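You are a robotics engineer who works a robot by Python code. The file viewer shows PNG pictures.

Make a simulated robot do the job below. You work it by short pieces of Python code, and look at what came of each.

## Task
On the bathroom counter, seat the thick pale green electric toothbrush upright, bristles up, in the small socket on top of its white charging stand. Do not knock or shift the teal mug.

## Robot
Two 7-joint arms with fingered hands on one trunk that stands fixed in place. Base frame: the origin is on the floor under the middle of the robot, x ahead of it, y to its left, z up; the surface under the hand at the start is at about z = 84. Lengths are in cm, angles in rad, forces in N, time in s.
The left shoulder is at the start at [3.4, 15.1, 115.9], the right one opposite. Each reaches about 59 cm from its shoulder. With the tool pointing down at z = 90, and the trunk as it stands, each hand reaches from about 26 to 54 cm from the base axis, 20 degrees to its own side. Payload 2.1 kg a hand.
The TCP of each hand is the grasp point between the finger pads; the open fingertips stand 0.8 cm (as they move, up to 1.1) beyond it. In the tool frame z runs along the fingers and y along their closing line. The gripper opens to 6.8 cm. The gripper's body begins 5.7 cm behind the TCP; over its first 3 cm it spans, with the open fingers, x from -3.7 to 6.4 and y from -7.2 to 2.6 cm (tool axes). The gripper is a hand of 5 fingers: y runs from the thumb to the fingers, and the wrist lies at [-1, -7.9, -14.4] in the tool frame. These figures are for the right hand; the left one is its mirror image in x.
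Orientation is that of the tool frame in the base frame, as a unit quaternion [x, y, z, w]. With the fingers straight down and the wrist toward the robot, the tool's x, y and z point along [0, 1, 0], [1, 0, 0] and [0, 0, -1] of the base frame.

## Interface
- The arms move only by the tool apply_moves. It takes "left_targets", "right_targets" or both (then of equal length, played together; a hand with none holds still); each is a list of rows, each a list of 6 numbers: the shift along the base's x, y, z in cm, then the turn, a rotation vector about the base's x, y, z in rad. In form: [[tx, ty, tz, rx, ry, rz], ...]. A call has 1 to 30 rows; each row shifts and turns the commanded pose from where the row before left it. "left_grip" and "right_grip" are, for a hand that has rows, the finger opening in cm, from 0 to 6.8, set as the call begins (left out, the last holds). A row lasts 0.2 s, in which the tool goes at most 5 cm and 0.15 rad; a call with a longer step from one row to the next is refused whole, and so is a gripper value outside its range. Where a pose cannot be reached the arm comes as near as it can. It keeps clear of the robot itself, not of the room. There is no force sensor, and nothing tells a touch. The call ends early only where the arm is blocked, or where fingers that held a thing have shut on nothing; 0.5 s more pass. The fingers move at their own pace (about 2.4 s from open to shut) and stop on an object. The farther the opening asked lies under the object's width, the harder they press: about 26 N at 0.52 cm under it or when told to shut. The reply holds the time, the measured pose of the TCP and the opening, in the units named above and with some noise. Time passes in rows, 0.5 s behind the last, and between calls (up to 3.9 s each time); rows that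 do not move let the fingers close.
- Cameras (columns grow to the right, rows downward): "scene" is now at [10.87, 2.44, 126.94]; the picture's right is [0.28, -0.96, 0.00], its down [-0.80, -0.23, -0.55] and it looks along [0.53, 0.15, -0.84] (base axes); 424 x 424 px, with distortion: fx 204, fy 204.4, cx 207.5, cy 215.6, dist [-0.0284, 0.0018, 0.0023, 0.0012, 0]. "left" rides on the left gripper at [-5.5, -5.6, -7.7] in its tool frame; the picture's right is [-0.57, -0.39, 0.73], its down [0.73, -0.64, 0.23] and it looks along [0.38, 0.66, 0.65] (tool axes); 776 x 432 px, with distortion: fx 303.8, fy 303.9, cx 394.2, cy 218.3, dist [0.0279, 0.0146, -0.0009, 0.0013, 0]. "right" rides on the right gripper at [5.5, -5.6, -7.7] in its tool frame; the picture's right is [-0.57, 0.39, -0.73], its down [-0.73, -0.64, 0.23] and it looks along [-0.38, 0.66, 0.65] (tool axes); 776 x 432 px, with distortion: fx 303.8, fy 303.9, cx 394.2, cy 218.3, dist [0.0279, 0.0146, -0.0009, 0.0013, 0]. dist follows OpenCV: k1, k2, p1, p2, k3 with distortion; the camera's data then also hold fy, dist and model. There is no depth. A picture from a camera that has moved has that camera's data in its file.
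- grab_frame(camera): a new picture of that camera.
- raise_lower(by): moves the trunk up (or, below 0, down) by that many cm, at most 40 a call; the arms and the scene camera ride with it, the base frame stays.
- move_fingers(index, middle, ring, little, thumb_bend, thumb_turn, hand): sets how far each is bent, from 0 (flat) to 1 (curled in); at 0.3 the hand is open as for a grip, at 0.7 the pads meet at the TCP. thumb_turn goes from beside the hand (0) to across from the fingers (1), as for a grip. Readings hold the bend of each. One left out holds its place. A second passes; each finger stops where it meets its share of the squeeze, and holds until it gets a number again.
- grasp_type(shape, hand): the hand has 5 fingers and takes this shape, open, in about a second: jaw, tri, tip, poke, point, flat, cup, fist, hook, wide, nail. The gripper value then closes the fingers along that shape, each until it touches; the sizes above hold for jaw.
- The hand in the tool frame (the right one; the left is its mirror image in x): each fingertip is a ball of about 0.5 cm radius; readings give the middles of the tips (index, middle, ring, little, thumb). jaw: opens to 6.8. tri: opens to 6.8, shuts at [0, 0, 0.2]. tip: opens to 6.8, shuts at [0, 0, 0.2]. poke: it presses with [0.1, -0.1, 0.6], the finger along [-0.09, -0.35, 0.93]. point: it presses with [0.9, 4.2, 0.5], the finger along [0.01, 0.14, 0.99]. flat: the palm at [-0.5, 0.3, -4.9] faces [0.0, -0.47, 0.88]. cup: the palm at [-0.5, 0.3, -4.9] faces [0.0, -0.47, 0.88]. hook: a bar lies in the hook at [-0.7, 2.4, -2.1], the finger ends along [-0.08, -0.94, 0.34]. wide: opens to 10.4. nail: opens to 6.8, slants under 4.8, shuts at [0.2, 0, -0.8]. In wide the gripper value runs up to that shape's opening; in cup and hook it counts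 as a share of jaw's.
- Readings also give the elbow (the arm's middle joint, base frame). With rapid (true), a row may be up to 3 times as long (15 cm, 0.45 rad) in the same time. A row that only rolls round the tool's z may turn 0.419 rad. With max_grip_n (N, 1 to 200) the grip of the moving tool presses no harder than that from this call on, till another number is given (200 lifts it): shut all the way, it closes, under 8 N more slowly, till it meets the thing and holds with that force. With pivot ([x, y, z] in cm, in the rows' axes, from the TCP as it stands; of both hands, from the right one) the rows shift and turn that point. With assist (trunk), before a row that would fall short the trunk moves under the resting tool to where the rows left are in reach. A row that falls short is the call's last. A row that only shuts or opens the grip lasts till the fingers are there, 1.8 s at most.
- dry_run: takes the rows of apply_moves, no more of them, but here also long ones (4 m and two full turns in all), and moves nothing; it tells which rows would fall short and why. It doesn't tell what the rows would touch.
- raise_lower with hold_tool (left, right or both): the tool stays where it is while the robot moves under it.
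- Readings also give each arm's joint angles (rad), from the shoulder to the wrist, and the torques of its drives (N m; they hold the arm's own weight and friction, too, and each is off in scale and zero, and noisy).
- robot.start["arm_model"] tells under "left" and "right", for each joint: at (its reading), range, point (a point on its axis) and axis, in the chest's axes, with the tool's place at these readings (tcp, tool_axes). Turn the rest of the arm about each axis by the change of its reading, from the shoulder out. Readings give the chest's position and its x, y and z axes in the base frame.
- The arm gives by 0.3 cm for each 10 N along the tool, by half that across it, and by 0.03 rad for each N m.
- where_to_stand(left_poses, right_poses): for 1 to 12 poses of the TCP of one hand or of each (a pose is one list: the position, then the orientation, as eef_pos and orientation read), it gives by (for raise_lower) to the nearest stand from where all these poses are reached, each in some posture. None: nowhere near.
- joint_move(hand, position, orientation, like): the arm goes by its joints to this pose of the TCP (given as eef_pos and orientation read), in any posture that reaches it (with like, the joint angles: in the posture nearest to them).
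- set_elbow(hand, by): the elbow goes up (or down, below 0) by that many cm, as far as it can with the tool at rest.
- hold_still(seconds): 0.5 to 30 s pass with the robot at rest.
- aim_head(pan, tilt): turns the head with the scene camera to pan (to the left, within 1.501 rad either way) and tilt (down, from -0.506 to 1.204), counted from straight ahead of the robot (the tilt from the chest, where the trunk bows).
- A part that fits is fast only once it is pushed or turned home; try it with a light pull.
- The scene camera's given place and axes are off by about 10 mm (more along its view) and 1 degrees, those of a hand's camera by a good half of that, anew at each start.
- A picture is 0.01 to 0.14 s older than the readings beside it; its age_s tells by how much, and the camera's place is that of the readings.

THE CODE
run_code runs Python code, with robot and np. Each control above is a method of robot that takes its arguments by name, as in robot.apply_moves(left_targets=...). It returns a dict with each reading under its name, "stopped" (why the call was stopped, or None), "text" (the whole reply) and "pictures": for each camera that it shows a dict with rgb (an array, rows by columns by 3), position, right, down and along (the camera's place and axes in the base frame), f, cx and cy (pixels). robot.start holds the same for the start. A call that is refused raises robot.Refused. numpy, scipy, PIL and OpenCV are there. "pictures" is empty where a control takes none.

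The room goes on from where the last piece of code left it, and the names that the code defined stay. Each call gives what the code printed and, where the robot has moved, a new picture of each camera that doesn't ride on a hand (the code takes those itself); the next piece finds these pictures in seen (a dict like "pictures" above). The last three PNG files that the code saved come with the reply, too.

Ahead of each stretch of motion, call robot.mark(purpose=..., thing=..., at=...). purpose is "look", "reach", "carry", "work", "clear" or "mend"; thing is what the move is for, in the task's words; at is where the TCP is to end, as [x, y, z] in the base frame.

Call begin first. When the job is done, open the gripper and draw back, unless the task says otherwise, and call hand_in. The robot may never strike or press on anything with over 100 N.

Request:
begin()

```text
The code runs in /workdir/runs/start0.
time_s: 0.0
left_eef_pos: [20.83, 25.16, 113.6]
left_orientation: [0.707, 0.707, -0.001, 0.001]
left_gripper_width: 6.78
left_shape: jaw
left_bend: [0.3, 0.3, 0.3, 0.3, 0.3, 0.97]
left_fingertips: [[-0.36, 3.8, 0.26], [0.73, 3.9, 0.31], [1.75, 3.87, 0.03], [2.79, 3.74, -1.2], [0.03, -3.86, 0.09]]
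left_joint angles: [1.222, 2.101, -0.522, 2.475, 1.906, -1.25, 0.583]
left_joint torques: [-0.31, 1.03, 1.46, -0.94, -0.14, 0.14, 0.03]
left_elbow: [-5.01, 34.64, 122.11]
right_eef_pos: [29.5, 5.34, 113.61]
right_orientation: [0.707, 0.707, -0.001, 0.0]
right_gripper_width: 6.79
right_shape: jaw
right_bend: [0.3, 0.3, 0.3, 0.3, 0.3, 0.97]
right_fingertips: [[0.37, 3.83, 0.23], [-0.73, 3.91, 0.33], [-1.79, 4.0, 0.01], [-2.79, 3.75, -1.27], [0.0, -3.94, 0.12]]
right_joint angles: [2.178, 0.162, -1.52, 1.876, -1.658, 1.634, -1.433]
right_joint torques: [3.18, 0.57, 1.9, -0.66, -0.13, -0.02, -0.03]
right_elbow: [22.09, -15.98, 127.37]
trunk travel left (down, up): [-39.9, 50.4]
chest position: [1.66, 0.19, 116.01]
chest axes: [[0.9978, -0.0001, -0.066], [0.0, 1.0, -0.0018], [0.066, 0.0018, 0.9978]]
head pan, tilt: [0.284, 0.986]
at 0 s; pictures: scene
```

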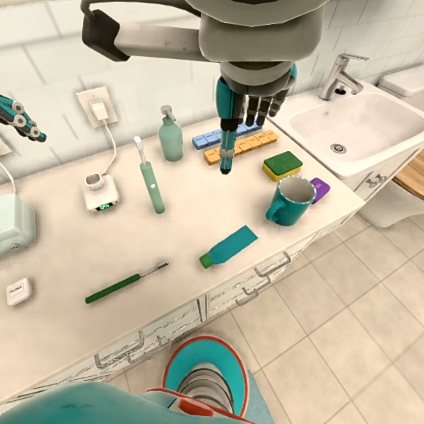

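```python
from PIL import Image
import cv2, json
print(robot.start.keys())
print(robot.start['arm_model'])
def save(p,name,scale=1,crop=None):
    im=p['rgb']
    if crop: 
        x0,y0,x1,y1=crop; im=im[y0:y1,x0:x1]
    im=cv2.resize(np.ascontiguousarray(im),None,fx=scale,fy=scale,interpolation=cv2.INTER_CUBIC)
    Image.fromarray(im).save(name)
P={}
for c in ['scene','left','right']:
    r=robot.grab_frame(camera=c)
    P[c]=r['pictures'][c]
    print({k:v for k,v in P[c].items() if k!='rgb'})
save(P['scene'],'s.png',2.5);save(P['left'],'l.png',1.5);save(P['right'],'r.png',1.5)
```

```text
dict_keys(['stopped', 'text', 'time_s', 'left_eef_pos', 'left_orientation', 'left_gripper_width', 'left_shape', 'left_bend', 'left_fingertips', 'left_joint angles', 'left_joint torques', 'left_elbow', 'right_eef_pos', 'right_orientation', 'right_gripper_width', 'right_shape', 'right_bend', 'right_fingertips', 'right_joint angles', 'right_joint torques', 'right_elbow', 'trunk travel left (down, up)', 'chest position', 'chest axes', 'head pan, tilt', 'pictures', 'arm_model'])
{'left': {'at': [1.22243, 2.1012, -0.52133, 2.47418, 1.90538, -1.25, 0.58224], 'range': [[-1.15192, 2.96706], [-0.40143, 2.56563], [-2.56563, 2.56563], [0.03491, 2.51327], [-2.86234, 2.86234], [-2.00713, 2.00713], [-3.00197, 3.00197]], 'point': [[1.69, 8.96, 0.03], [1.69, 14.88, 0.04], [-1.43, 20.53, 1.17], [-6.94, 34.34, 5.51], [-1.1, 32.83, 8.92], [9.95, 25.67, 12.75], [13.55, 25.68, 8.6]], 'axis': [[0.0001, -1.0, -0.0018], [0.3389, -0.0016, 0.9408], [0.476, -0.8622, -0.173], [0.535, 0.44, -0.7212], [-0.8059, 0.5221, -0.2793], [-0.4152, -0.8346, -0.362], [-0.6547, -0.0022, 0.7559]], 'slides': [False, False, False, False, False, False, False], 'tcp': [18.83, 24.72, -1.06], 'tool_axes': [[-0.0006, 1.0, 0.0024],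 [0.9977, 0.0004, 0.068], [0.068, 0.0024, -0.9977]]}, 'right': {'at': [2.17817, 0.16266, -1.51966, 1.87623, -1.65824, 1.6331, -1.43309], 'range': [[-1.15192, 2.96706], [-0.40143, 2.56563], [-2.56563, 2.56563], [0.03491, 2.51327], [-2.86234, 2.86234], [-2.00713, 2.00713], [-3.00197, 3.00197]], 'point': [[1.69, -9.38, -0.01], [1.69, -15.29, -0.02], [6.99, -16.36, 3.68], [19.62, -16.35, 12.67], [20.72, -9.62, 13.88], [18.73, 3.94, 13.33], [22.33, 3.95, 9.18]], 'axis': [[0.0001, -1.0, -0.0018], [0.5728, 0.0015, -0.8197], [0.8089, -0.1629, 0.565], [-0.5789, -0.052, 0.8138], [-0.1448, 0.9887, -0.0399], [-0.7488, -0.1359, -0.6487], [0.6545, 0.0024, -0.7561]], 'slides': [False, False, False, False, False, False, False], 'tcp': [27.61, 4.97, -0.48], 'tool_axes': [[-0.0004, 1.0, 0.0028], [0.9977, 0.0002, 0.0677], [0.0677, 0.0028, -0.9977]]}}
{'position': array([ 10.87,   2.44, 126.94]), 'right': array([ 0.2803, -0.9599,  0.001 ]), 'down': array([-0.8018, -0.2346, -0.5496]), 'along': array([ 0.5278,  0.1532, -0.8354]), 'f': 204.0, 'cx': 207.5, 'cy': 215.6, 'fy': 204.4, 'dist': array([-0.0284,  0.0018,  0.0023,  0.0012,  0.    ]), 'model': 'radial', 'age_s': 0.056}
{'position': array([ 15.17,  19.56, 121.32]), 'right': array([-0.3878, -0.5671, -0.7266]), 'down': array([-0.6405,  0.7327, -0.23  ]), 'along': array([ 0.6628,  0.3762, -0.6474]), 'f': 303.8, 'cx': 394.2, 'cy': 218.3, 'fy': 303.9, 'dist': array([ 0.0279,  0.0146, -0.0009,  0.0013,  0.    ]), 'model': 'radial', 'age_s': 0.045}
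{'position': array([ 23.9 ,  10.83, 121.4 ]), 'right': array([ 0.3871, -0.5656,  0.7281]), 'down': array([-0.6406, -0.733 , -0.2287]), 'along': array([ 0.6631, -0.378 , -0.6461]), 'f': 303.8, 'cx': 394.2, 'cy': 218.3, 'fy': 303.9, 'dist': array([ 0.0279,  0.0146, -0.0009,  0.0013,  0.    ]), 'model': 'radial', 'age_s': 0.032}
at 0 s; pictures: s.png, l.png, r.png
```

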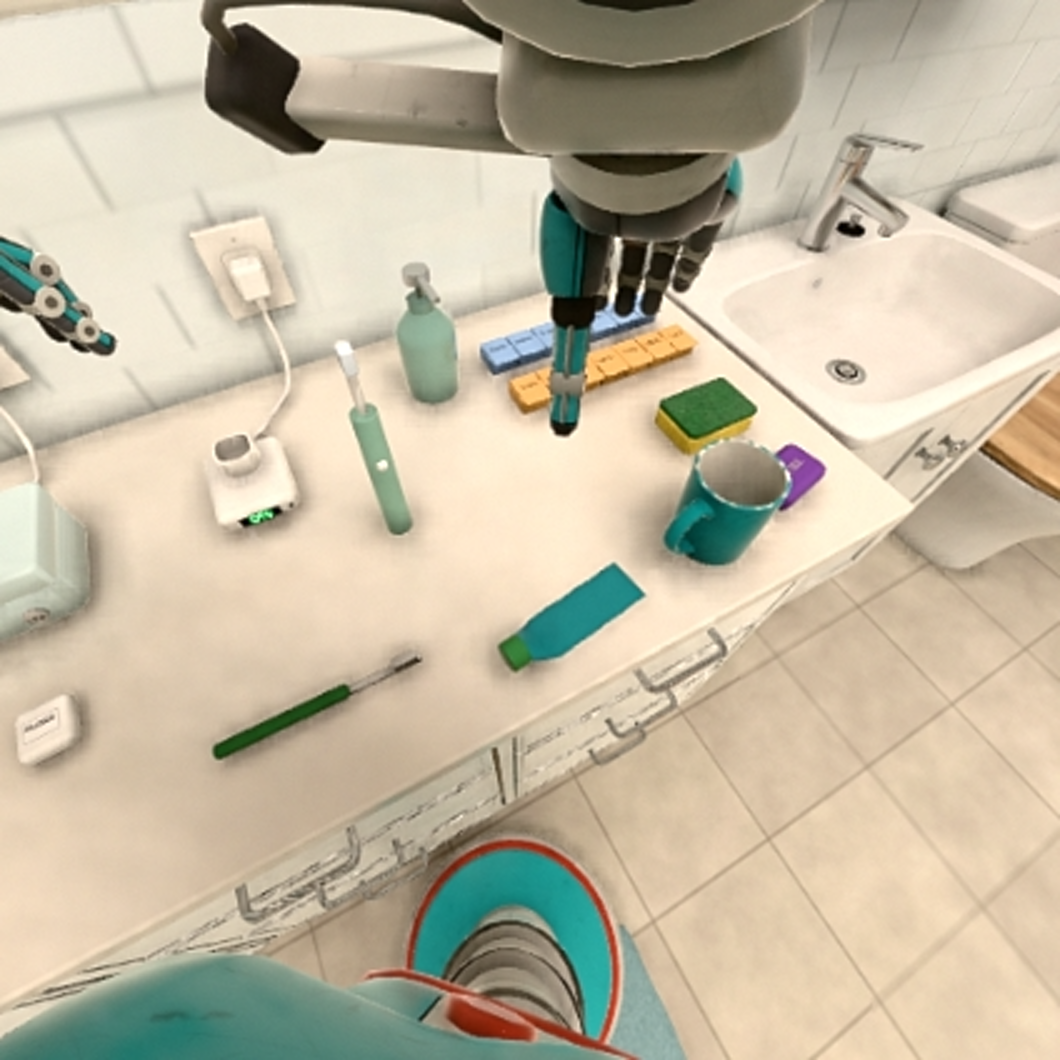

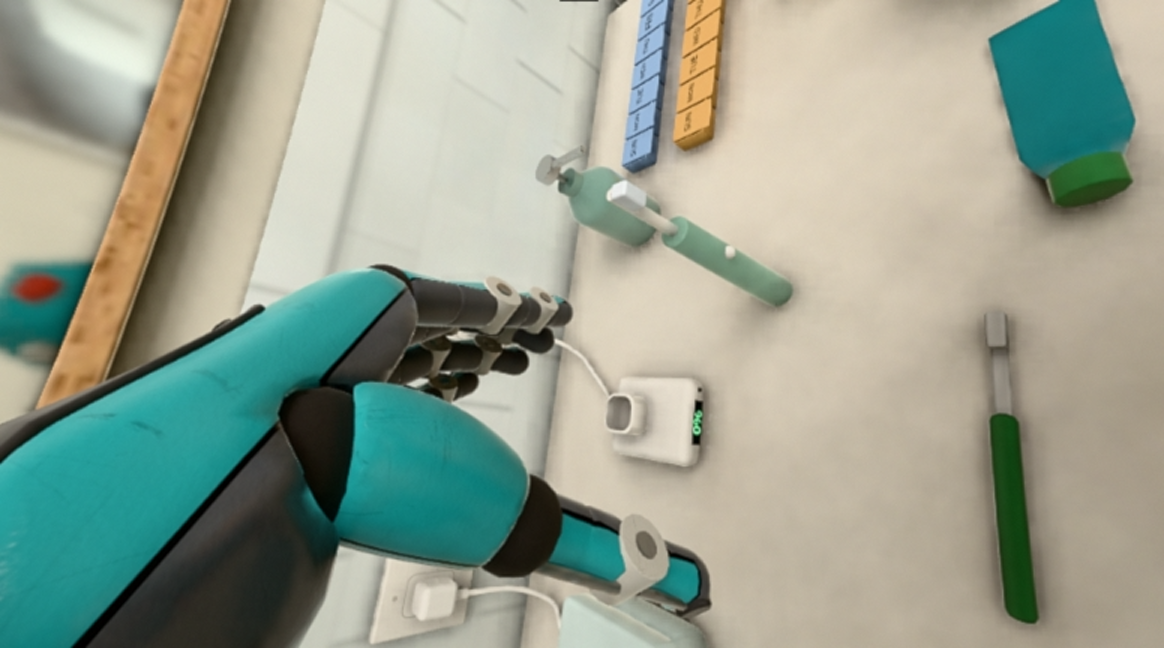

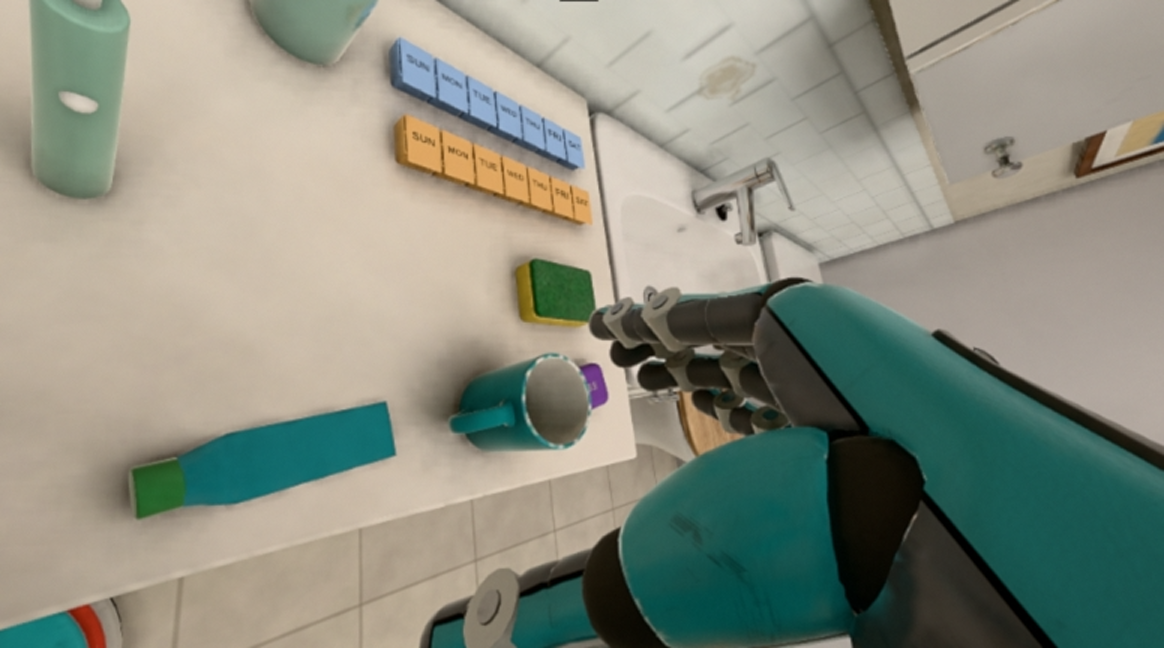

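```python
def ray(p,u,v):
    K=np.array([[p['f'],0,p['cx']],[0,p['fy'],p['cy']],[0,0,1]])
    x,y=cv2.undistortPoints(np.array([[[u,v]]],float),K,np.array(p['dist'],float))[0,0]
    d=x*p['right']+y*p['down']+p['along']
    return np.array(p['position'],float),d/np.linalg.norm(d)
def onz(p,u,v,z):
    o,d=ray(p,u,v); return o+d*(z-o[2])/d[2]
def tri(*obs):
    A=np.zeros((3,3));b=np.zeros(3);R=[]
    for p,u,v in obs:
        o,d=ray(p,u,v);M=np.eye(3)-np.outer(d,d);A+=M;b+=M@o;R.append((o,M))
    X=np.linalg.solve(A,b)
    return X,[round(float(np.linalg.norm(M@(X-o))),2) for o,M in R]
def proj(p,X):
    X=np.atleast_2d(np.array(X,float))-p['position']
    c=np.stack([X@p['right'],X@p['down'],X@p['along']],1)
    K=np.array([[p['f'],0,p['cx']],[0,p['fy'],p['cy']],[0,0,1]])
    return cv2.projectPoints(c,np.zeros(3),np.zeros(3),K,np.array(p['dist'],float))[0][:,0]
def zoom(p,name,crop,scale,pts=None,step=10):
    x0,y0,x1,y1=crop
    im=cv2.resize(np.ascontiguousarray(p['rgb'][y0:y1,x0:x1]),None,fx=scale,fy=scale,interpolation=cv2.INTER_CUBIC)
    for x in range((x0//step+1)*step,x1,step):
        X=int((x-x0+.5)*scale);cv2.line(im,(X,0),(X,8),(255,0,0),1);cv2.putText(im,str(x),(X-12,20),0,.35,(255,0,0),1)
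    for y in range((y0//step+1)*step,y1,step):
        Y=int((y-y0+.5)*scale);cv2.line(im,(0,Y),(8,Y),(255,0,0),1);cv2.putText(im,str(y),(10,Y+4),0,.35,(255,0,0),1)
    if pts is not None:
        for u,v in pts: cv2.circle(im,(int(round((u-x0+.5)*scale)),int(round((v-y0+.5)*scale))),1,(255,0,255),-1)
    Image.fromarray(im).save(name)
zoom(P['scene'],'a.png',(70,120,190,230),8)
zoom(P['left'],'b.png',(390,105,550,215),7)
zoom(P['left'],'c.png',(385,235,485,325),10)
```

```text
at 0 s; pictures: a.png, b.png, c.png
```

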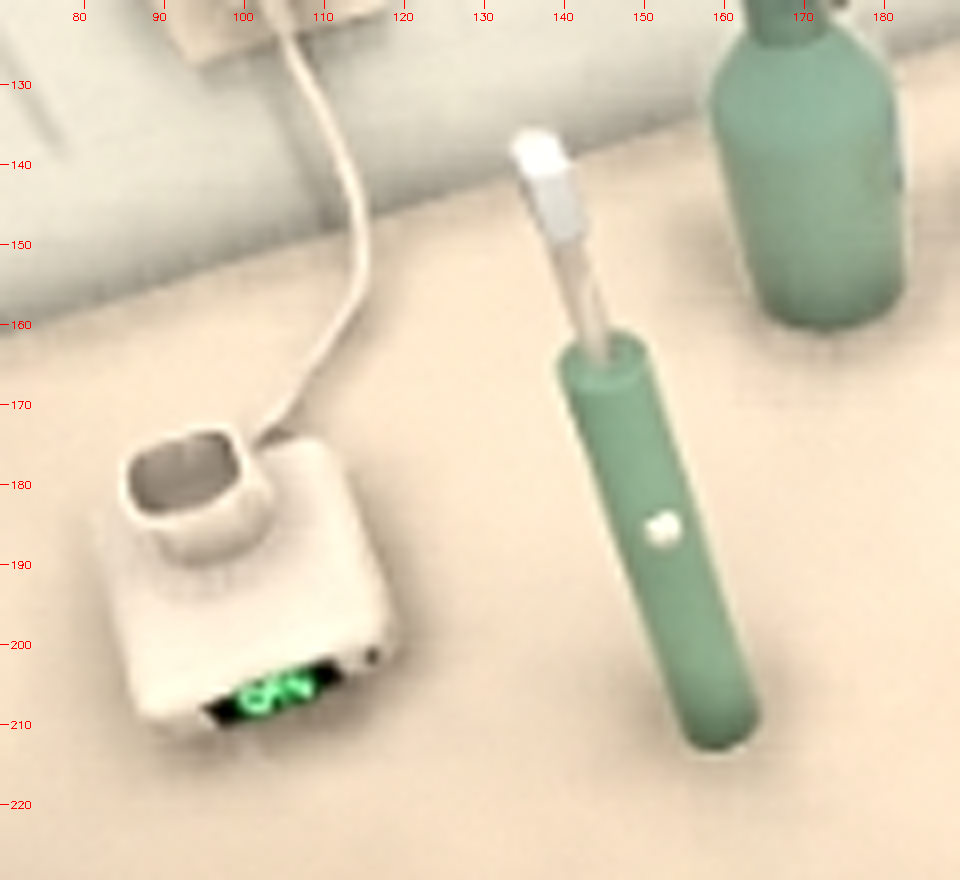

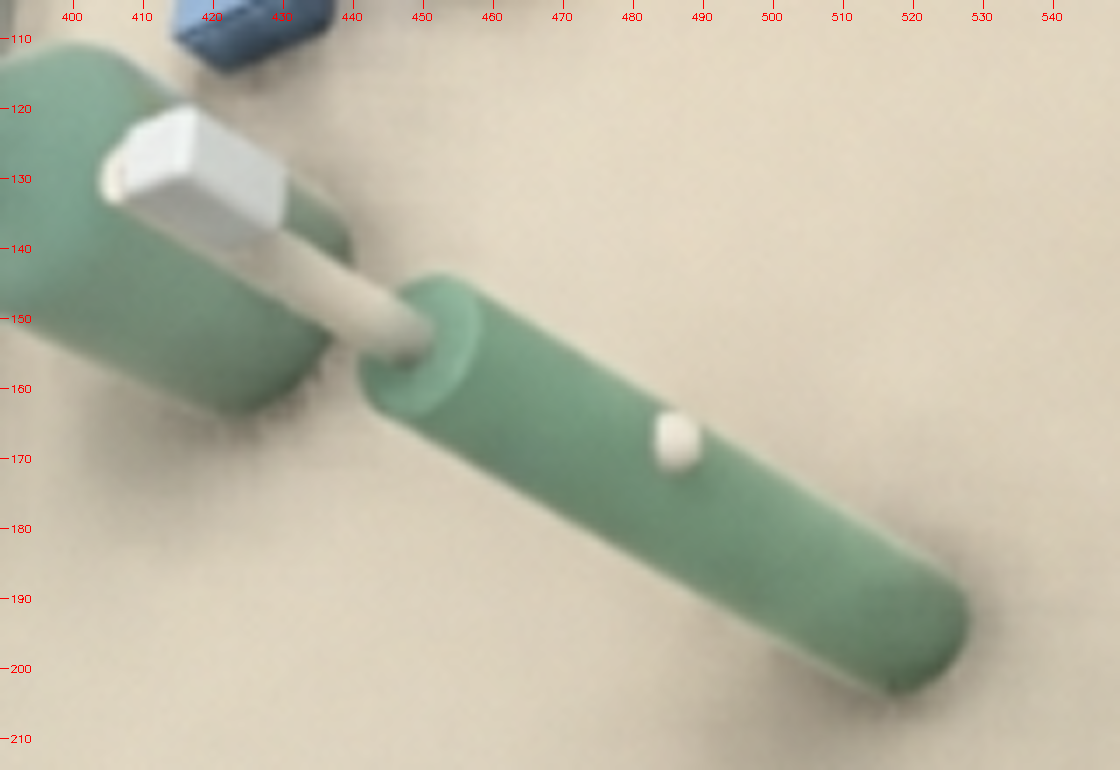

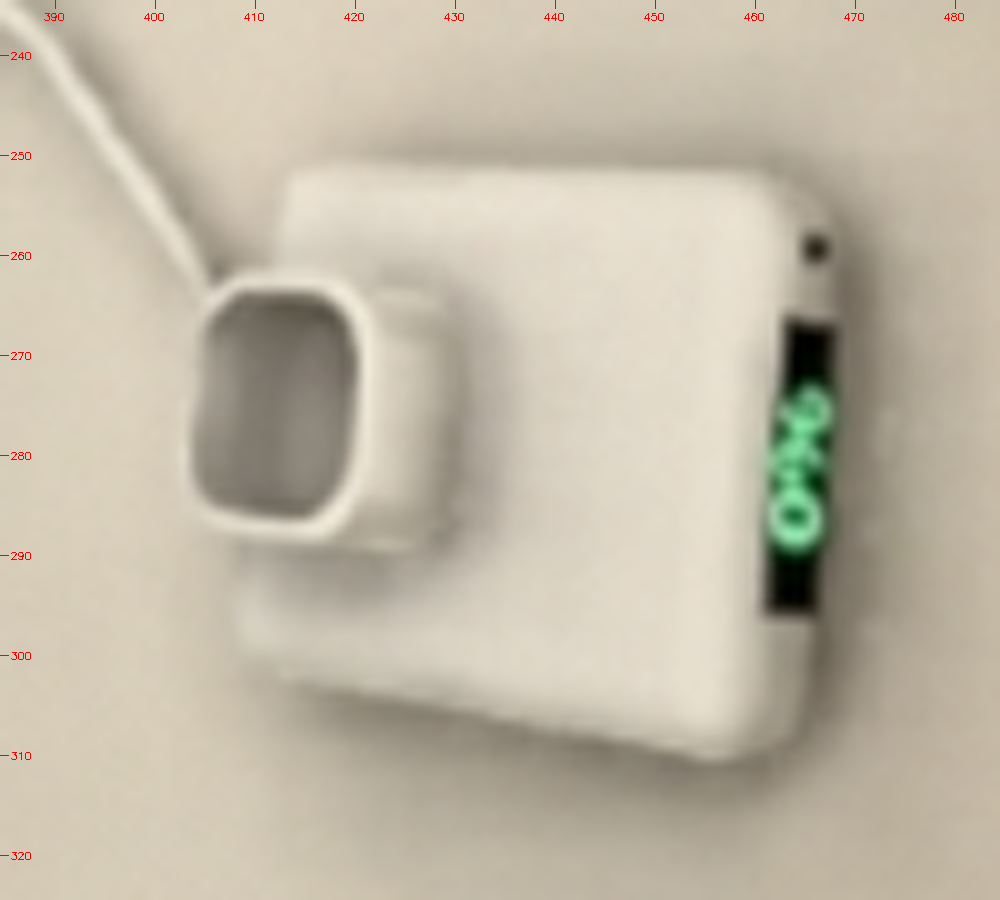

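```python
def avg(c,n=6):
    ims=[];ps=[]
    for i in range(n):
        p=robot.grab_frame(camera=c)['pictures'][c];ims.append(p['rgb'].astype(float));ps.append(p)
    q=dict(ps[-1]);q['rgb']=np.mean(ims,0).round().astype(np.uint8)
    for k in ['position','right','down','along']: q[k]=np.mean([p[k] for p in ps],0)
    return q
S0,L0,R0=avg('scene'),avg('left'),avg('right')
print('button',tri((S0,152.4,185.4),(L0,486.3,167.5),(R0,52,68)))
print('button LR',tri((L0,486.3,167.5),(R0,52,68)))
print('neck base',tri((S0,144.6,164),(L0,448.5,153.5)))
print('socket',tri((S0,92.3,178.5),(L0,412,275)))
print('led',tri((S0,116,201.4),(L0,466,259.3)))
print('disp',tri((S0,103.8,206),(L0,464.5,281.2)))
print('foot',onz(S0,159.3,209,84),onz(L0,519,194,84),onz(R0,49,116,84))
zoom(R0,'a.png',(0,0,130,150),7)
zoom(S0,'b.png',(180,120,340,280),6)
zoom(L0,'c.png',(640,0,776,150),7)
```

```text
button (array([35.31681243, 21.99695769, 94.95830567]), [0.46, 0.52, 0.39])
button LR (array([34.66769625, 21.88612653, 96.20561719]), [0.29, 0.29])
neck base (array([37.19845476, 23.17295805, 98.94591589]), [0.29, 0.29])
socket (array([36.82333582, 39.69215701, 90.40344553]), [0.26, 0.26])
led (array([34.96310594, 33.74003766, 85.81301111]), [0.42, 0.42])
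disp (array([32.59833993, 35.60334265, 86.26771814]), [0.45, 0.45])
foot [36.46535032 22.82478592 84.        ] [37.56388298 23.05827191 84.        ] [36.28144533 23.61481637 84.        ]
at 0 s; pictures: a.png, b.png, c.png
```

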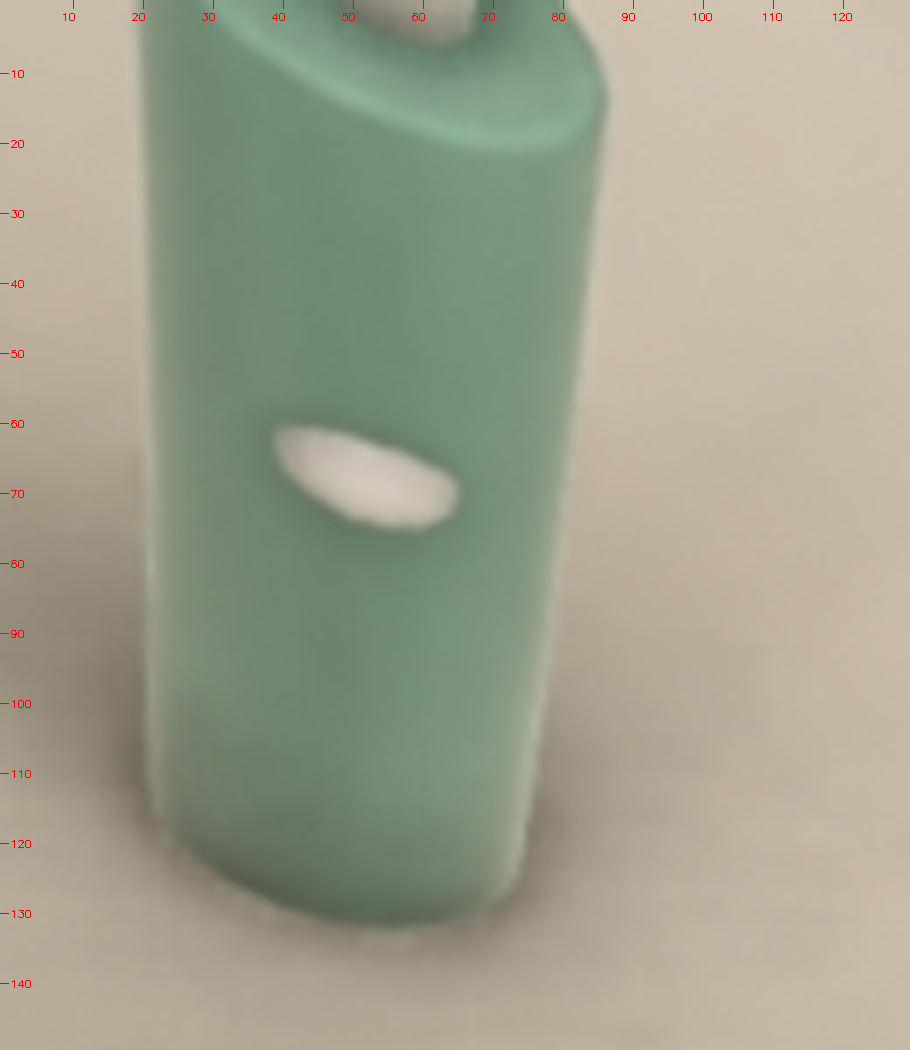

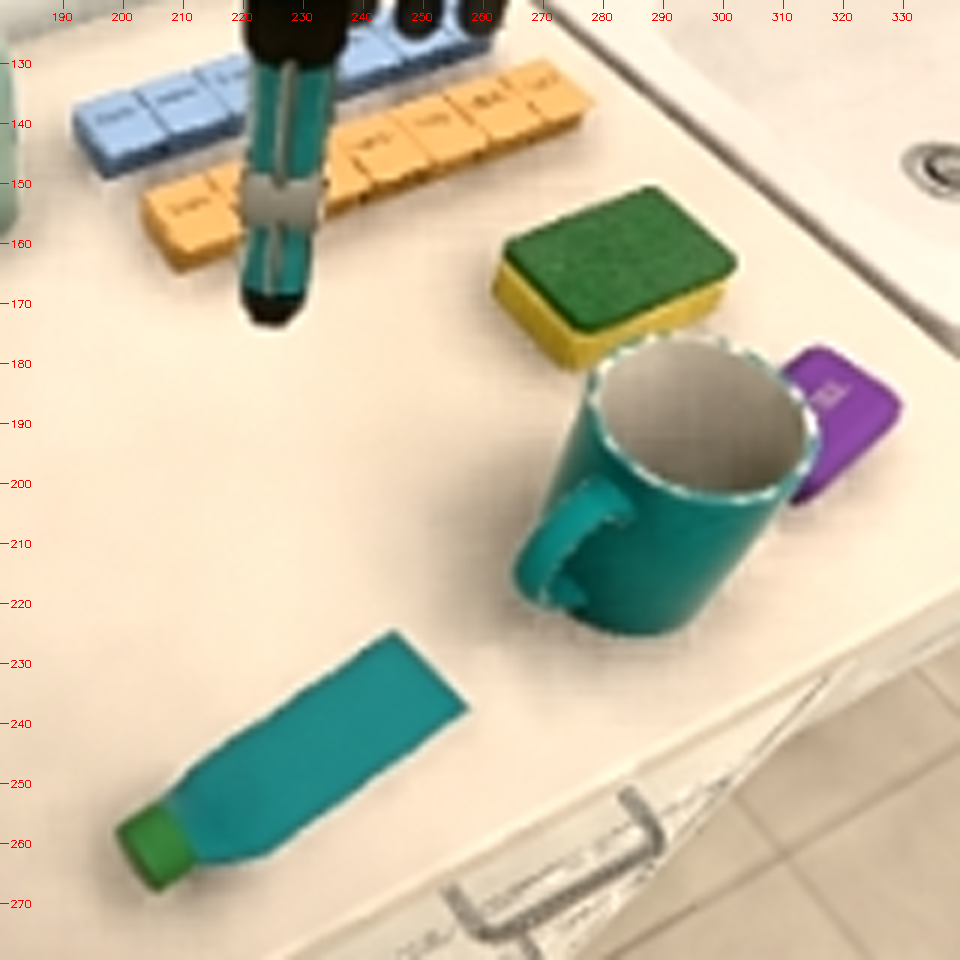

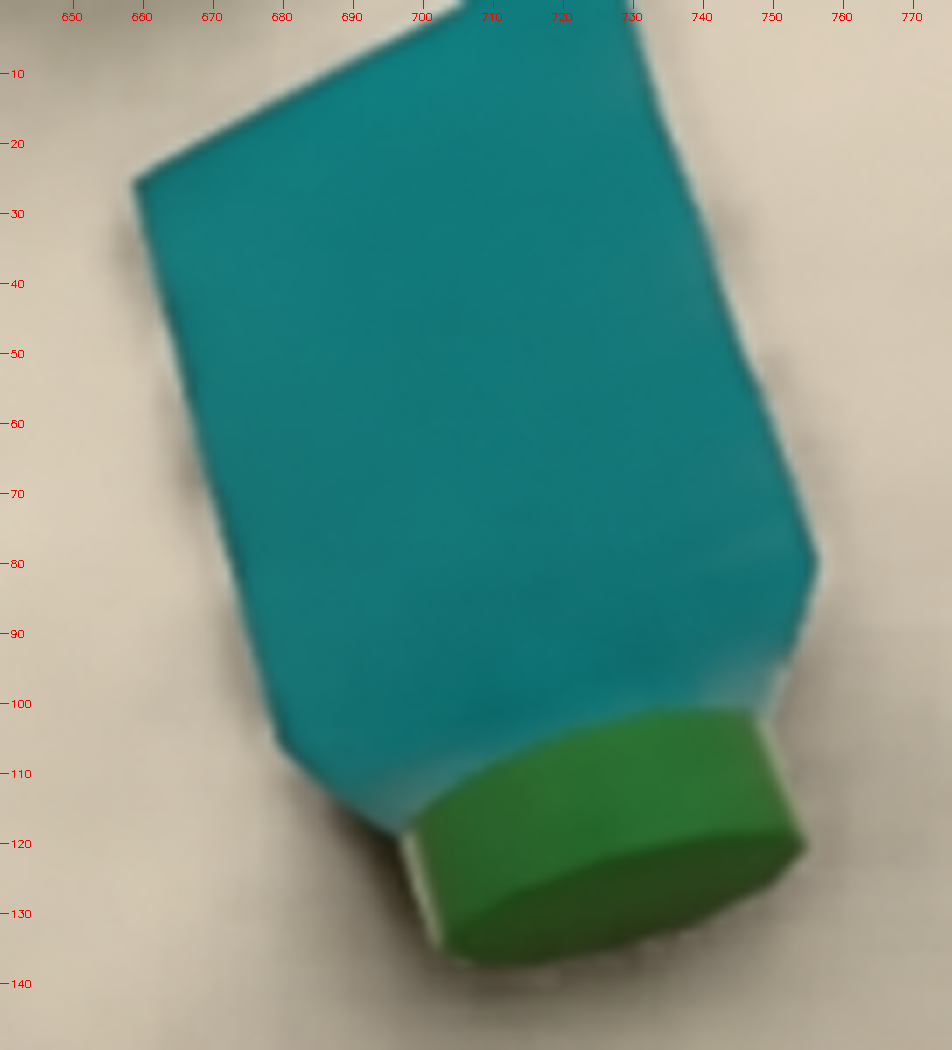

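```python
def ortho(p,c,half,z,n=400):
    # up = +x, left = +y
    g=(np.arange(n)+.5)/n*2*half-half
    X=c[0]-g[:,None]+0*g[None,:];Y=c[1]-g[None,:]+0*g[:,None]
    pts=np.stack([X.ravel(),Y.ravel(),np.full(n*n,z)],1)
    uv=proj(p,pts).reshape(n,n,2).astype(np.float32)
    im=cv2.remap(p['rgb'],uv[...,0],uv[...,1],cv2.INTER_CUBIC)
    st=1 if half<8 else 5
    for x in range(int(np.ceil((c[0]-half)/st))*st,int(c[0]+half)+1,st):
        r=int((c[0]+half-x)/2/half*n);cv2.putText(im,str(x),(0,r+4),0,.35,(255,0,0),1)
        for y in range(int(np.ceil((c[1]-half)/st))*st,int(c[1]+half)+1,st):
            cc=int((c[1]+half-y)/2/half*n);cv2.circle(im,(cc,r),1,(255,0,0),-1);cv2.putText(im,str(y),(cc-6,10),0,.35,(255,0,0),1)
    return im
a=np.hstack([ortho(L0,(37,39.7),3.5,90.3,500),ortho(S0,(37,39.7),3.5,90.3,500)])
b=np.hstack([ortho(L0,(37,23),3.5,99,400),ortho(S0,(37,23),3.5,99,400),ortho(R0,(37,23),3.5,99,400)])
b2=np.hstack([ortho(L0,(37,23),3.5,84,400),ortho(S0,(37,23),3.5,84,400),ortho(R0,(37,23),3.5,84,400)])
Image.fromarray(a).save('a.png');Image.fromarray(np.vstack([b,b2])).save('b.png')
Image.fromarray(ortho(S0,(30,22),40,84,900)).save('c.png')
```

```text
at 0 s; pictures: a.png, b.png, c.png
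```

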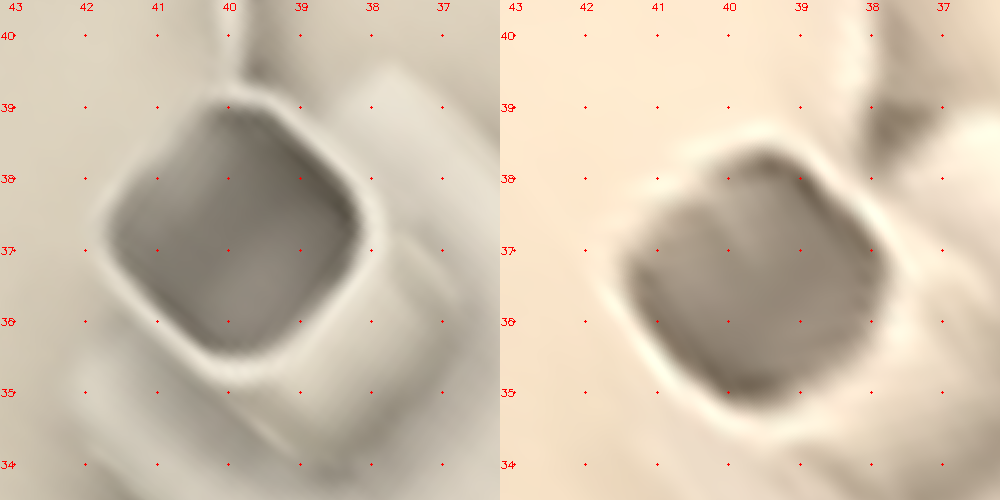

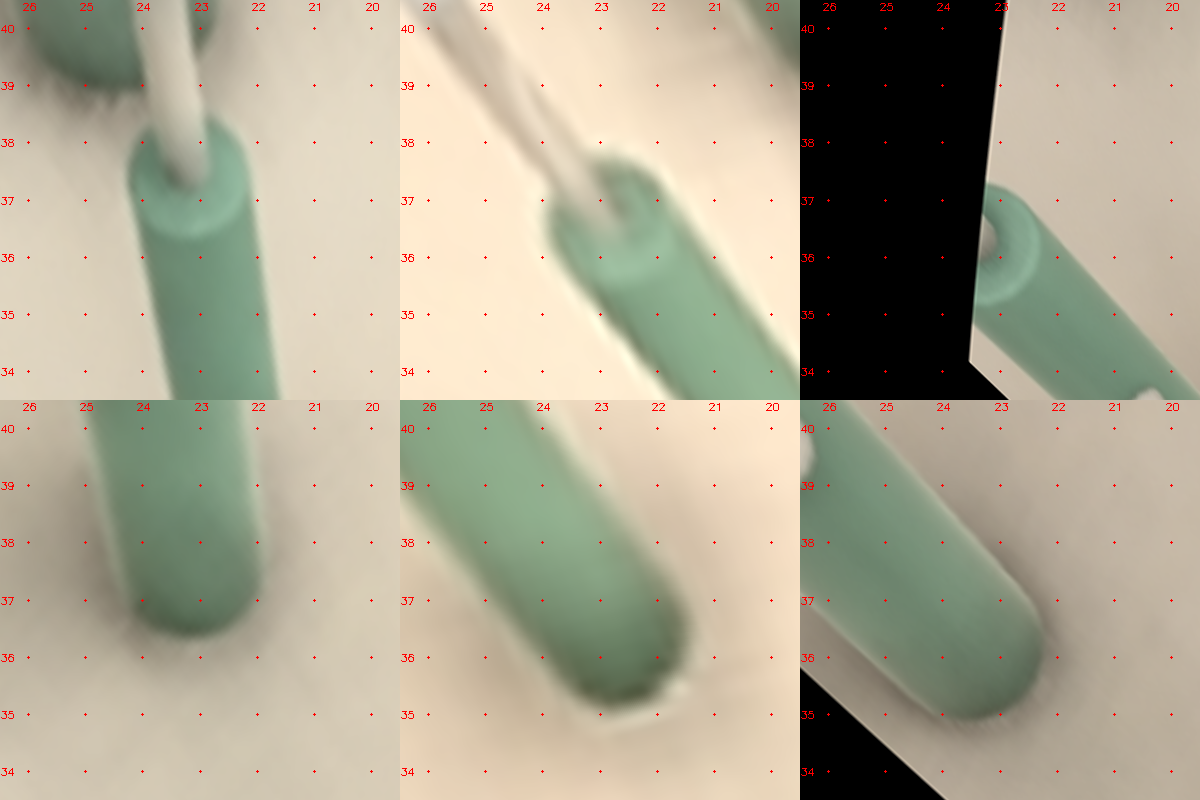

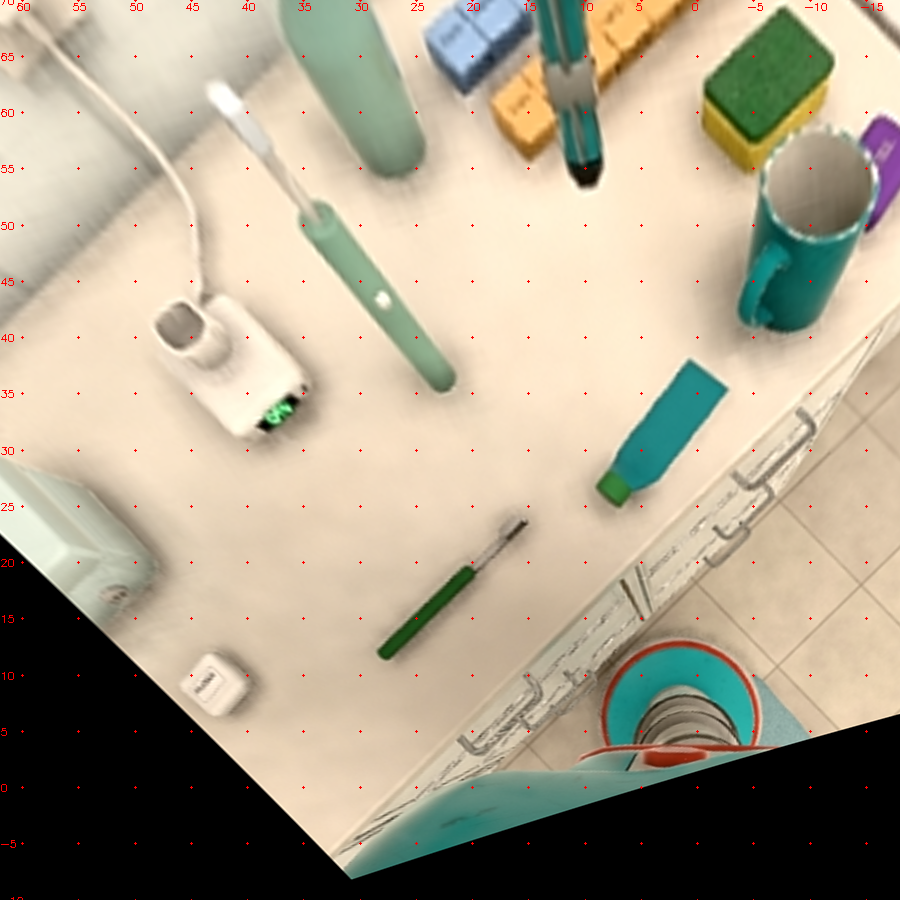

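```python
from scipy.spatial.transform import Rotation as Rot, Slerp
def Rside(h):
    h=np.radians(h);z=np.array([np.cos(h),np.sin(h),0]);x=np.array([0,0,-1.]);return Rot.from_matrix(np.stack([x,np.cross(z,x),z],1))
def rows_from(p0,R0_,poses):
    rows=[];p,R=np.array(p0,float),R0_
    for q,Q in poses:
        rows.append([float(v) for v in np.r_[np.array(q)-p,(Q*R.inv()).as_rotvec()]]);p,R=np.array(q),Q
    return rows
for p,uv,c in [(L0,(486.3,167.5),(37.45,23.2)),(S0,(152.4,185.4),(36.6,22.8)),(R0,(52,68),(36.25,23.4))]:
    o,d=ray(p,*uv);b=np.array(c)+1.2*np.array([-.72,-.7]);t=(b-o[:2])@d[:2]/(d[:2]@d[:2]);print('button',o+t*d)
st=robot.start
p0=np.array(st['left_eef_pos']);Q0=Rot.from_quat(st['left_orientation'])
Q1=Rside(-25);zt=Q1.as_matrix()[:,2]
G=np.array([36.9,23.1,91.7]);pre=G-7*zt
sl=Slerp([0,1],Rot.concatenate([Q0,Q1]))
N=18
c1=p0+np.array([2,2,-8]);c2=pre-4*zt+np.array([0,0,2])
poses=[]
for i in range(1,N+1):
    t=i/N;s=0.6*t+0.4*(3*t*t-2*t**3)
    poses.append(((1-s)**3*p0+3*(1-s)**2*s*c1+3*(1-s)*s*s*c2+s**3*pre,sl(s)))
rows=rows_from(p0,Q0,poses)
print(np.round(rows,2))
extra=[(G,Q1),(G+[0,0,9],Q1),(np.array([37,39.8,100.7]),Q1),(np.array([37,39.8,94]),Q1)]
r=robot.dry_run(left_targets=rows_from(p0,Q0,poses+extra));print(r['text'])
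print(robot.where_to_stand(left_poses=[list(q)+list(Q.as_quat()) for q,Q in extra])['text'])
```

```text
button [36.59415574 22.29613999 94.11665383]
button [35.72878028 21.96919001 94.10627042]
button [35.36285226 22.5825771  94.00259451]
[[ 0.23  0.22 -0.9  -0.05 -0.03  0.03]
 [ 0.29  0.24 -1.1  -0.06 -0.04  0.04]
 [ 0.36  0.25 -1.28 -0.07 -0.04  0.04]
 [ 0.42  0.25 -1.44 -0.07 -0.05  0.05]
 [ 0.49  0.24 -1.58 -0.08 -0.05  0.05]
 [ 0.55  0.22 -1.68 -0.09 -0.05  0.05]
 [ 0.6   0.18 -1.74 -0.09 -0.06  0.06]
 [ 0.64  0.14 -1.76 -0.09 -0.06  0.06]
 [ 0.68  0.1  -1.72 -0.09 -0.06  0.06]
 [ 0.7   0.05 -1.64 -0.09 -0.06  0.06]
 [ 0.71 -0.   -1.52 -0.09 -0.06  0.06]
 [ 0.7  -0.05 -1.36 -0.09 -0.06  0.06]
 [ 0.68 -0.09 -1.18 -0.09 -0.05  0.05]
 [ 0.65 -0.13 -0.98 -0.08 -0.05  0.05]
 [ 0.6  -0.16 -0.77 -0.07 -0.05  0.05]
 [ 0.55 -0.18 -0.58 -0.07 -0.04  0.04]
 [ 0.48 -0.19 -0.41 -0.06 -0.04  0.04]
 [ 0.4  -0.18 -0.26 -0.05 -0.03  0.03]]
left hand would fall short: row 3, 4, 5, 6, 7, 8, 9, 10, 11 (row 3: joint 4 at its end (1 is at the shoulder); short by 1.5 cm and 0.087 rad; another posture of the arm reaches the last pose; with assist the robot looks for a place from which the rows are in reach)
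left fingertips at the last pose, as now bent (base frame): [[38.6, 43.0, 94.4], [38.7, 43.1, 93.3], [38.4, 43.2, 92.2], [37.3, 43.5, 91.2], [35.2, 36.1, 94.0]]
by: -10.0
at 0 s; pictures: scene
```

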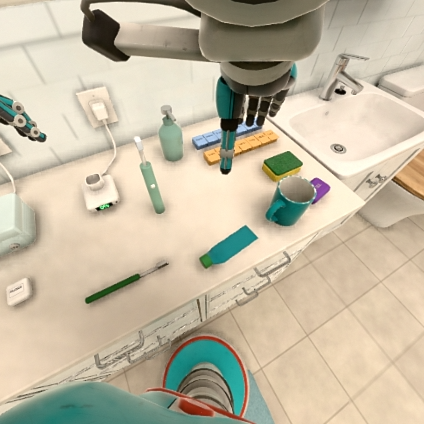

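```python
from scipy.optimize import least_squares
AM=st['arm_model']['left'];lo,hi=np.array(AM['range']).T
Cp=np.array(st['chest position']);Ca=np.array(st['chest axes']).T
def fk(q):
    R=np.eye(3);t=np.zeros(3);pts=[]
    for i in range(7):
        a=np.array(AM['axis'][i]);p=np.array(AM['point'][i]);pts.append(R@p+t)
        Ri=Rot.from_rotvec(a/np.linalg.norm(a)*(q[i]-AM['at'][i])).as_matrix()
        t=t+R@(p-Ri@p);R=R@Ri
    return Cp+Ca@(R@np.array(AM['tcp'])+t),Rot.from_matrix(Ca@R@np.array(AM['tool_axes']).T),Cp+np.array(pts)@Ca.T
def ik(p,Q,q0,w=.02):
    def f(q):
        a,A,_=fk(q);return np.r_[a-p,20*(A*Q.inv()).as_rotvec(),w*(q-q0)]
    s=least_squares(f,np.clip(q0,lo+1e-3,hi-1e-3),bounds=(lo,hi));return s.x,np.linalg.norm(s.fun[:6])
q=np.array(st['left_joint angles'])
np.set_printoptions(precision=2,suppress=True,linewidth=160)
print(fk(q)[0],fk(q)[2])
for p,Q in poses+extra:
    q,e=ik(p,Q,q);pts=fk(q)[2];print(p,q,round(e,2),'elb',pts[3],'wr',pts[5])
```

```text
[ 20.36  24.88 113.63] [[  3.35   9.15 115.91]
 [  3.35  15.07 115.91]
 [  0.31  20.72 117.24]
 [ -4.89  34.54 121.9 ]
 [  1.16  33.03 124.92]
 [ 12.44  25.87 128.01]
 [ 15.75  25.87 123.62]]
[ 21.06  25.38 112.7 ] [ 1.26  2.13 -0.65  2.48  1.86 -1.15  0.59] 0.0 elb [ -5.53  34.36 121.58] wr [ 12.64  26.86 126.75]
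[ 21.35  25.61 111.6 ] [ 1.3   2.18 -0.78  2.51  1.82 -1.04  0.6 ] 0.0 elb [ -6.55  33.96 121.23] wr [ 12.33  27.6  125.21]
[ 21.71  25.86 110.32] [ 1.25  2.26 -0.89  2.51  1.8  -0.85  0.6 ] 0.26 elb [ -7.55  33.14 122.04] wr [ 12.2   28.61 123.5 ]
[ 22.13  26.11 108.88] [ 1.18  2.32 -1.01  2.51  1.77 -0.65  0.59] 0.55 elb [ -8.    32.53 122.94] wr [ 12.06  29.65 121.45]
[ 22.62  26.35 107.3 ] [ 1.09  2.35 -1.13  2.51  1.71 -0.42  0.63] 0.69 elb [ -7.81  32.22 123.93] wr [ 11.83  30.49 119.01]
[ 23.16  26.57 105.62] [ 0.77  2.4  -1.17  2.51  0.47 -0.02  1.88] 0.61 elb [ -5.37  31.52 127.6 ] wr [ 11.5   30.96 116.29]
[ 23.76  26.75 103.88] [ 0.98  2.28 -1.4   2.51  0.16 -0.12  2.12] 0.29 elb [ -6.22  33.22 123.8 ] wr [ 11.12  30.97 113.44]
[ 24.41  26.89 102.12] [ 1.25  2.21 -1.7   2.49  0.06 -0.18  2.14] 0.0 elb [ -6.98  34.09 119.73] wr [ 10.87  30.83 110.6 ]
[ 25.08  26.99 100.4 ] [ 1.55  2.19 -2.02  2.44 -0.05 -0.2   2.18] 0.0 elb [ -7.53  34.17 115.69] wr [ 10.86  30.83 107.7 ]
[25.78 27.04 98.76] [ 1.85  2.23 -2.31  2.37 -0.13 -0.19  2.19] 0.0 elb [ -7.97  33.44 111.73] wr [ 10.94  30.65 104.87]
[26.49 27.04 97.24] [ 2.08  2.32 -2.53  2.29 -0.19 -0.16  2.19] 0.0 elb [ -8.23  32.01 108.05] wr [ 11.13  30.27 102.16]
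[27.19 26.99 95.88] [ 2.33  2.57 -2.57  2.23  1.06 -0.22  0.85] 1.02 elb [ -8.78  28.12 103.04] wr [ 11.24  30.53 100.59]
[27.88 26.9  94.7 ] [ 2.34  2.57 -2.57  2.18  1.25 -0.2   0.74] 2.8 elb [ -8.6   28.12 102.87] wr [ 11.27  31.23 100.01]
[28.52 26.76 93.72] [ 2.36  2.57 -2.57  2.14  1.37 -0.19  0.7 ] 4.44 elb [ -8.42  28.12 102.71] wr [11.34 31.72 99.63]
[29.13 26.6  92.95] [ 2.37  2.57 -2.57  2.12  1.42 -0.18  0.72] 5.91 elb [ -8.27  28.12 102.57] wr [11.42 32.03 99.42]
[29.67 26.42 92.37] [ 2.38  2.57 -2.57  2.11  1.41 -0.17  0.81] 7.19 elb [ -8.15  28.12 102.48] wr [11.5  32.18 99.33]
[30.15 26.24 91.96] [ 2.38  2.57 -2.57  2.11  1.35 -0.16  0.93] 8.28 elb [ -8.08  28.12 102.41] wr [11.59 32.22 99.33]
[30.56 26.06 91.7 ] [ 2.39  2.57 -2.57  2.11  1.25 -0.16  1.08] 9.16 elb [ -8.03  28.12 102.37] wr [11.66 32.19 99.4 ]
[36.9 23.1 91.7] [ 2.62  2.57 -2.57  2.09  1.11 -0.42  1.2 ] 12.99 elb [ -4.62  28.12 100.12] wr [ 15.19  32.38 101.53]
[ 36.9  23.1 100.7] [ 2.7   2.57 -2.57  2.3   0.67 -0.53  1.68] 8.62 elb [-3.28 28.12 99.51] wr [ 16.06  29.42 105.61]
[ 37.   39.8 100.7] [ 2.97  2.52 -2.57  1.64  1.53 -0.28  0.72] 1.43 elb [ 1.43 28.99 99.01] wr [ 19.26  38.64 100.36]
[37.  39.8 94. ] [ 2.97  2.57 -2.57  1.44  2.02 -0.37  0.14] 3.8 elb [ 1.27 28.12 98.35] wr [17.68 39.87 96.  ]
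at 0 s; pictures: none, as the robot has not moved
```

```python
rng=np.random.default_rng(0)
def sols(p,Q,n=40):
    out=[]
    for i in range(n):
        q,e=ik(p,Q,rng.uniform(lo,hi),.005)
        if e<.05: out.append(q)
    out.sort(key=lambda q:q[0]);return out
for name,p in [('pre',pre),('G',G),('sock',np.array([37,39.8,95]))]:
    print(name)
    for q in sols(p,Q1,24): print('  ',q,'margin',np.minimum(q-lo,hi-q).min().round(2),'elb',fk(q)[2][3])
print('start')
for q in sols(p0,Q0,24): print('  ',q,'margin',np.minimum(q-lo,hi-q).min().round(2),'elb',fk(q)[2][3])
```

```text
pre
   [-0.49  0.49  0.06  1.86 -1.83 -0.4  -2.38] margin 0.62 elb [-4.68 25.43 98.27]
   [-0.44  0.2   0.29  1.86 -2.86 -0.15 -1.54] margin 0.0 elb [-4.79 20.05 96.11]
   [-0.42  0.13  0.34  1.86  2.86 -0.15 -1.03] margin 0.0 elb [-4.51 18.74 95.72]
   [-0.37  0.02  0.43  1.86 -0.91  0.22  2.67] margin 0.33 elb [-3.82 16.67 95.2 ]
   [-0.32  1.03 -0.54  1.86 -1.38 -0.99 -2.41] margin 0.59 elb [  0.79  33.13 103.64]
   [ 0.    1.18 -0.99  1.86  1.88  1.21  0.79] margin 0.65 elb [  4.09  34.45 105.58]
   [ 0.39  1.23 -1.47  1.86 -1.17 -1.35 -2.3 ] margin 0.65 elb [  6.66  34.81 106.83]
   [ 0.49  1.23 -1.59  1.86 -1.15 -1.39 -2.28] margin 0.62 elb [  7.27  34.82 107.09]
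   [ 0.78  1.21 -1.95  1.86 -1.09 -1.48 -2.24] margin 0.52 elb [  9.11  34.68 107.83]
   [ 1.09  1.13 -2.35  1.86  2.16  1.62  0.99] margin 0.21 elb [ 11.75  34.06 108.71]
   [ 1.19  1.08 -2.51  1.86  2.21  1.68  1.03] margin 0.06 elb [ 13.04  33.58 109.08]
   [ 2.97  2.02  2.39  1.86 -1.32 -1.11 -2.38] margin 0.0 elb [  2.54  33.97 104.73]
G
   [-0.16  0.1   0.21  1.72  0.39  0.05  1.32] margin 0.5 elb [ 0.97 17.74 94.23]
   [-0.16  0.09  0.22  1.72 -2.83 -0.05 -1.75] margin 0.03 elb [ 0.98 17.67 94.22]
   [-0.16  0.09  0.22  1.72 -2.86 -0.05 -1.71] margin 0.0 elb [ 0.98 17.64 94.21]
   [-0.16  0.09  0.22  1.72 -2.86 -0.05 -1.71] margin 0.0 elb [ 0.98 17.64 94.21]
   [-0.16  0.09  0.22  1.72 -2.86 -0.05 -1.71] margin 0.0 elb [ 0.98 17.64 94.21]
   [-0.15  0.07  0.24  1.72 -0.2   0.05  1.89] margin 0.47 elb [ 1.07 17.25 94.16]
   [-0.15  0.06  0.25  1.72  2.62 -0.05 -0.94] margin 0.24 elb [ 1.14 16.95 94.13]
   [-0.15  0.04  0.27  1.72 -0.75  0.06  2.42] margin 0.44 elb [ 1.21 16.67 94.1 ]
   [-0.13 -0.    0.31  1.72 -1.15  0.11  2.78] margin 0.22 elb [ 1.47 15.75 94.02]
   [ 0.04  0.86 -0.68  1.72  1.89  0.88  0.54] margin 0.79 elb [  4.94  30.64 100.48]
   [ 0.63  1.04 -1.53  1.72  2.12  1.25  0.73] margin 0.74 elb [ 10.5   32.65 104.82]
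   [ 0.83  1.03 -1.79  1.72 -0.95 -1.34 -2.35] margin 0.65 elb [ 12.15  32.56 105.93]
   [ 0.83  1.03 -1.8   1.72  2.19  1.34  0.79] margin 0.66 elb [ 12.19  32.55 105.95]
   [ 1.09  0.97 -2.16  1.72 -0.84 -1.47 -2.25] margin 0.41 elb [ 14.61  31.93 107.43]
sock
   [-0.12  0.79  0.17  1.3  -2.73 -0.27 -1.16] margin 0.13 elb [  3.08  30.88 100.64]
   [-0.08  1.1  -0.3   1.3   1.34  0.54  1.44] margin 1.07 elb [  4.2   34.18 105.09]
   [-0.06  0.63  0.36  1.3  -0.45  0.28  2.64] margin 0.36 elb [ 3.56 28.69 98.66]
   [-0.06  0.63  0.37  1.3  -0.47  0.28  2.66] margin 0.34 elb [ 3.59 28.63 98.62]
   [-0.03  0.56  0.45  1.3   2.38 -0.32 -0.27] margin 0.48 elb [ 4.02 27.65 97.9 ]
   [ 0.24  0.26  0.9   1.3   1.55 -0.72  0.05] margin 0.66 elb [ 8.47 22.52 95.88]
   [ 0.31  0.21  1.    1.3   1.45 -0.8   0.04] margin 0.61 elb [ 9.7  21.67 95.93]
   [ 0.36  0.18  1.07  1.3   1.38 -0.87  0.03] margin 0.58 elb [10.66 21.11 96.08]
   [ 0.47  0.13  1.23  1.3   1.23 -1.   -0.02] margin 0.53 elb [12.66 20.2  96.67]
   [ 0.63  1.32 -1.43  1.3   1.79  0.89  1.43] margin 1.08 elb [  7.82  35.61 109.48]
   [ 0.69  0.08  1.52  1.3   0.99 -1.21 -0.13] margin 0.49 elb [16.13 19.41 98.57]
   [ 0.7   0.08  1.53  1.3  -2.16  1.22  3.  ] margin 0.0 elb [16.26 19.41 98.67]
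   [ 1.03  1.31 -1.97  1.3  -1.24 -0.99 -1.67] margin 0.6 elb [  9.32  35.55 110.61]
   [ 1.05  1.31 -1.99  1.3   1.91  1.    1.47] margin 0.57 elb [  9.41  35.53 110.65]
   [ 1.08  1.3  -2.03  1.3   1.92  1.01  1.48] margin 0.53 elb [  9.53  35.52 110.73]
   [ 1.2   0.24  2.21  1.3   0.33 -1.56 -0.59] margin 0.36 elb [ 21.55  22.22 105.87]
   [ 1.37  1.23 -2.47  1.3  -1.1  -1.12 -1.61] margin 0.1 elb [ 11.27  35.14 111.7 ]
start
   [ 0.29  1.28  0.8   2.45 -1.46  2.01 -2.4 ] margin 0.0 elb [  6.12  36.49 111.84]
   [ 0.82  2.57 -0.49  2.45  2.23 -0.73  0.26] margin 0.0 elb [ -7.2   27.96 130.25]
   [ 0.86  2.5  -0.48  2.45 -0.98  0.8  -2.82] margin 0.06 elb [ -7.16  29.06 129.21]
   [ 1.63  1.86 -0.8   2.45 -1.34  1.53 -2.49] margin 0.06 elb [ -1.25  36.49 117.68]
   [ 1.63  1.87 -0.8   2.45  1.8  -1.53  0.66] margin 0.06 elb [ -1.26  36.49 117.68]
   [ 1.99 -0.4   1.09  2.45 -1.68 -2.01 -2.02] margin 0.0 elb [ 22.62   8.7  124.35]
   [ 1.99 -0.4   1.09  2.45  1.46  2.01  1.13] margin 0.0 elb [ 22.62   8.71 124.35]
   [ 1.99 -0.4   1.09  2.45  1.46  2.01  1.13] margin 0.0 elb [ 22.62   8.71 124.35]
   [ 2.31  1.77 -1.37  2.45 -1.39  1.72 -2.45] margin 0.06 elb [  1.5   36.96 115.08]
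at 0 s; pictures: none, as the robot has not moved
```

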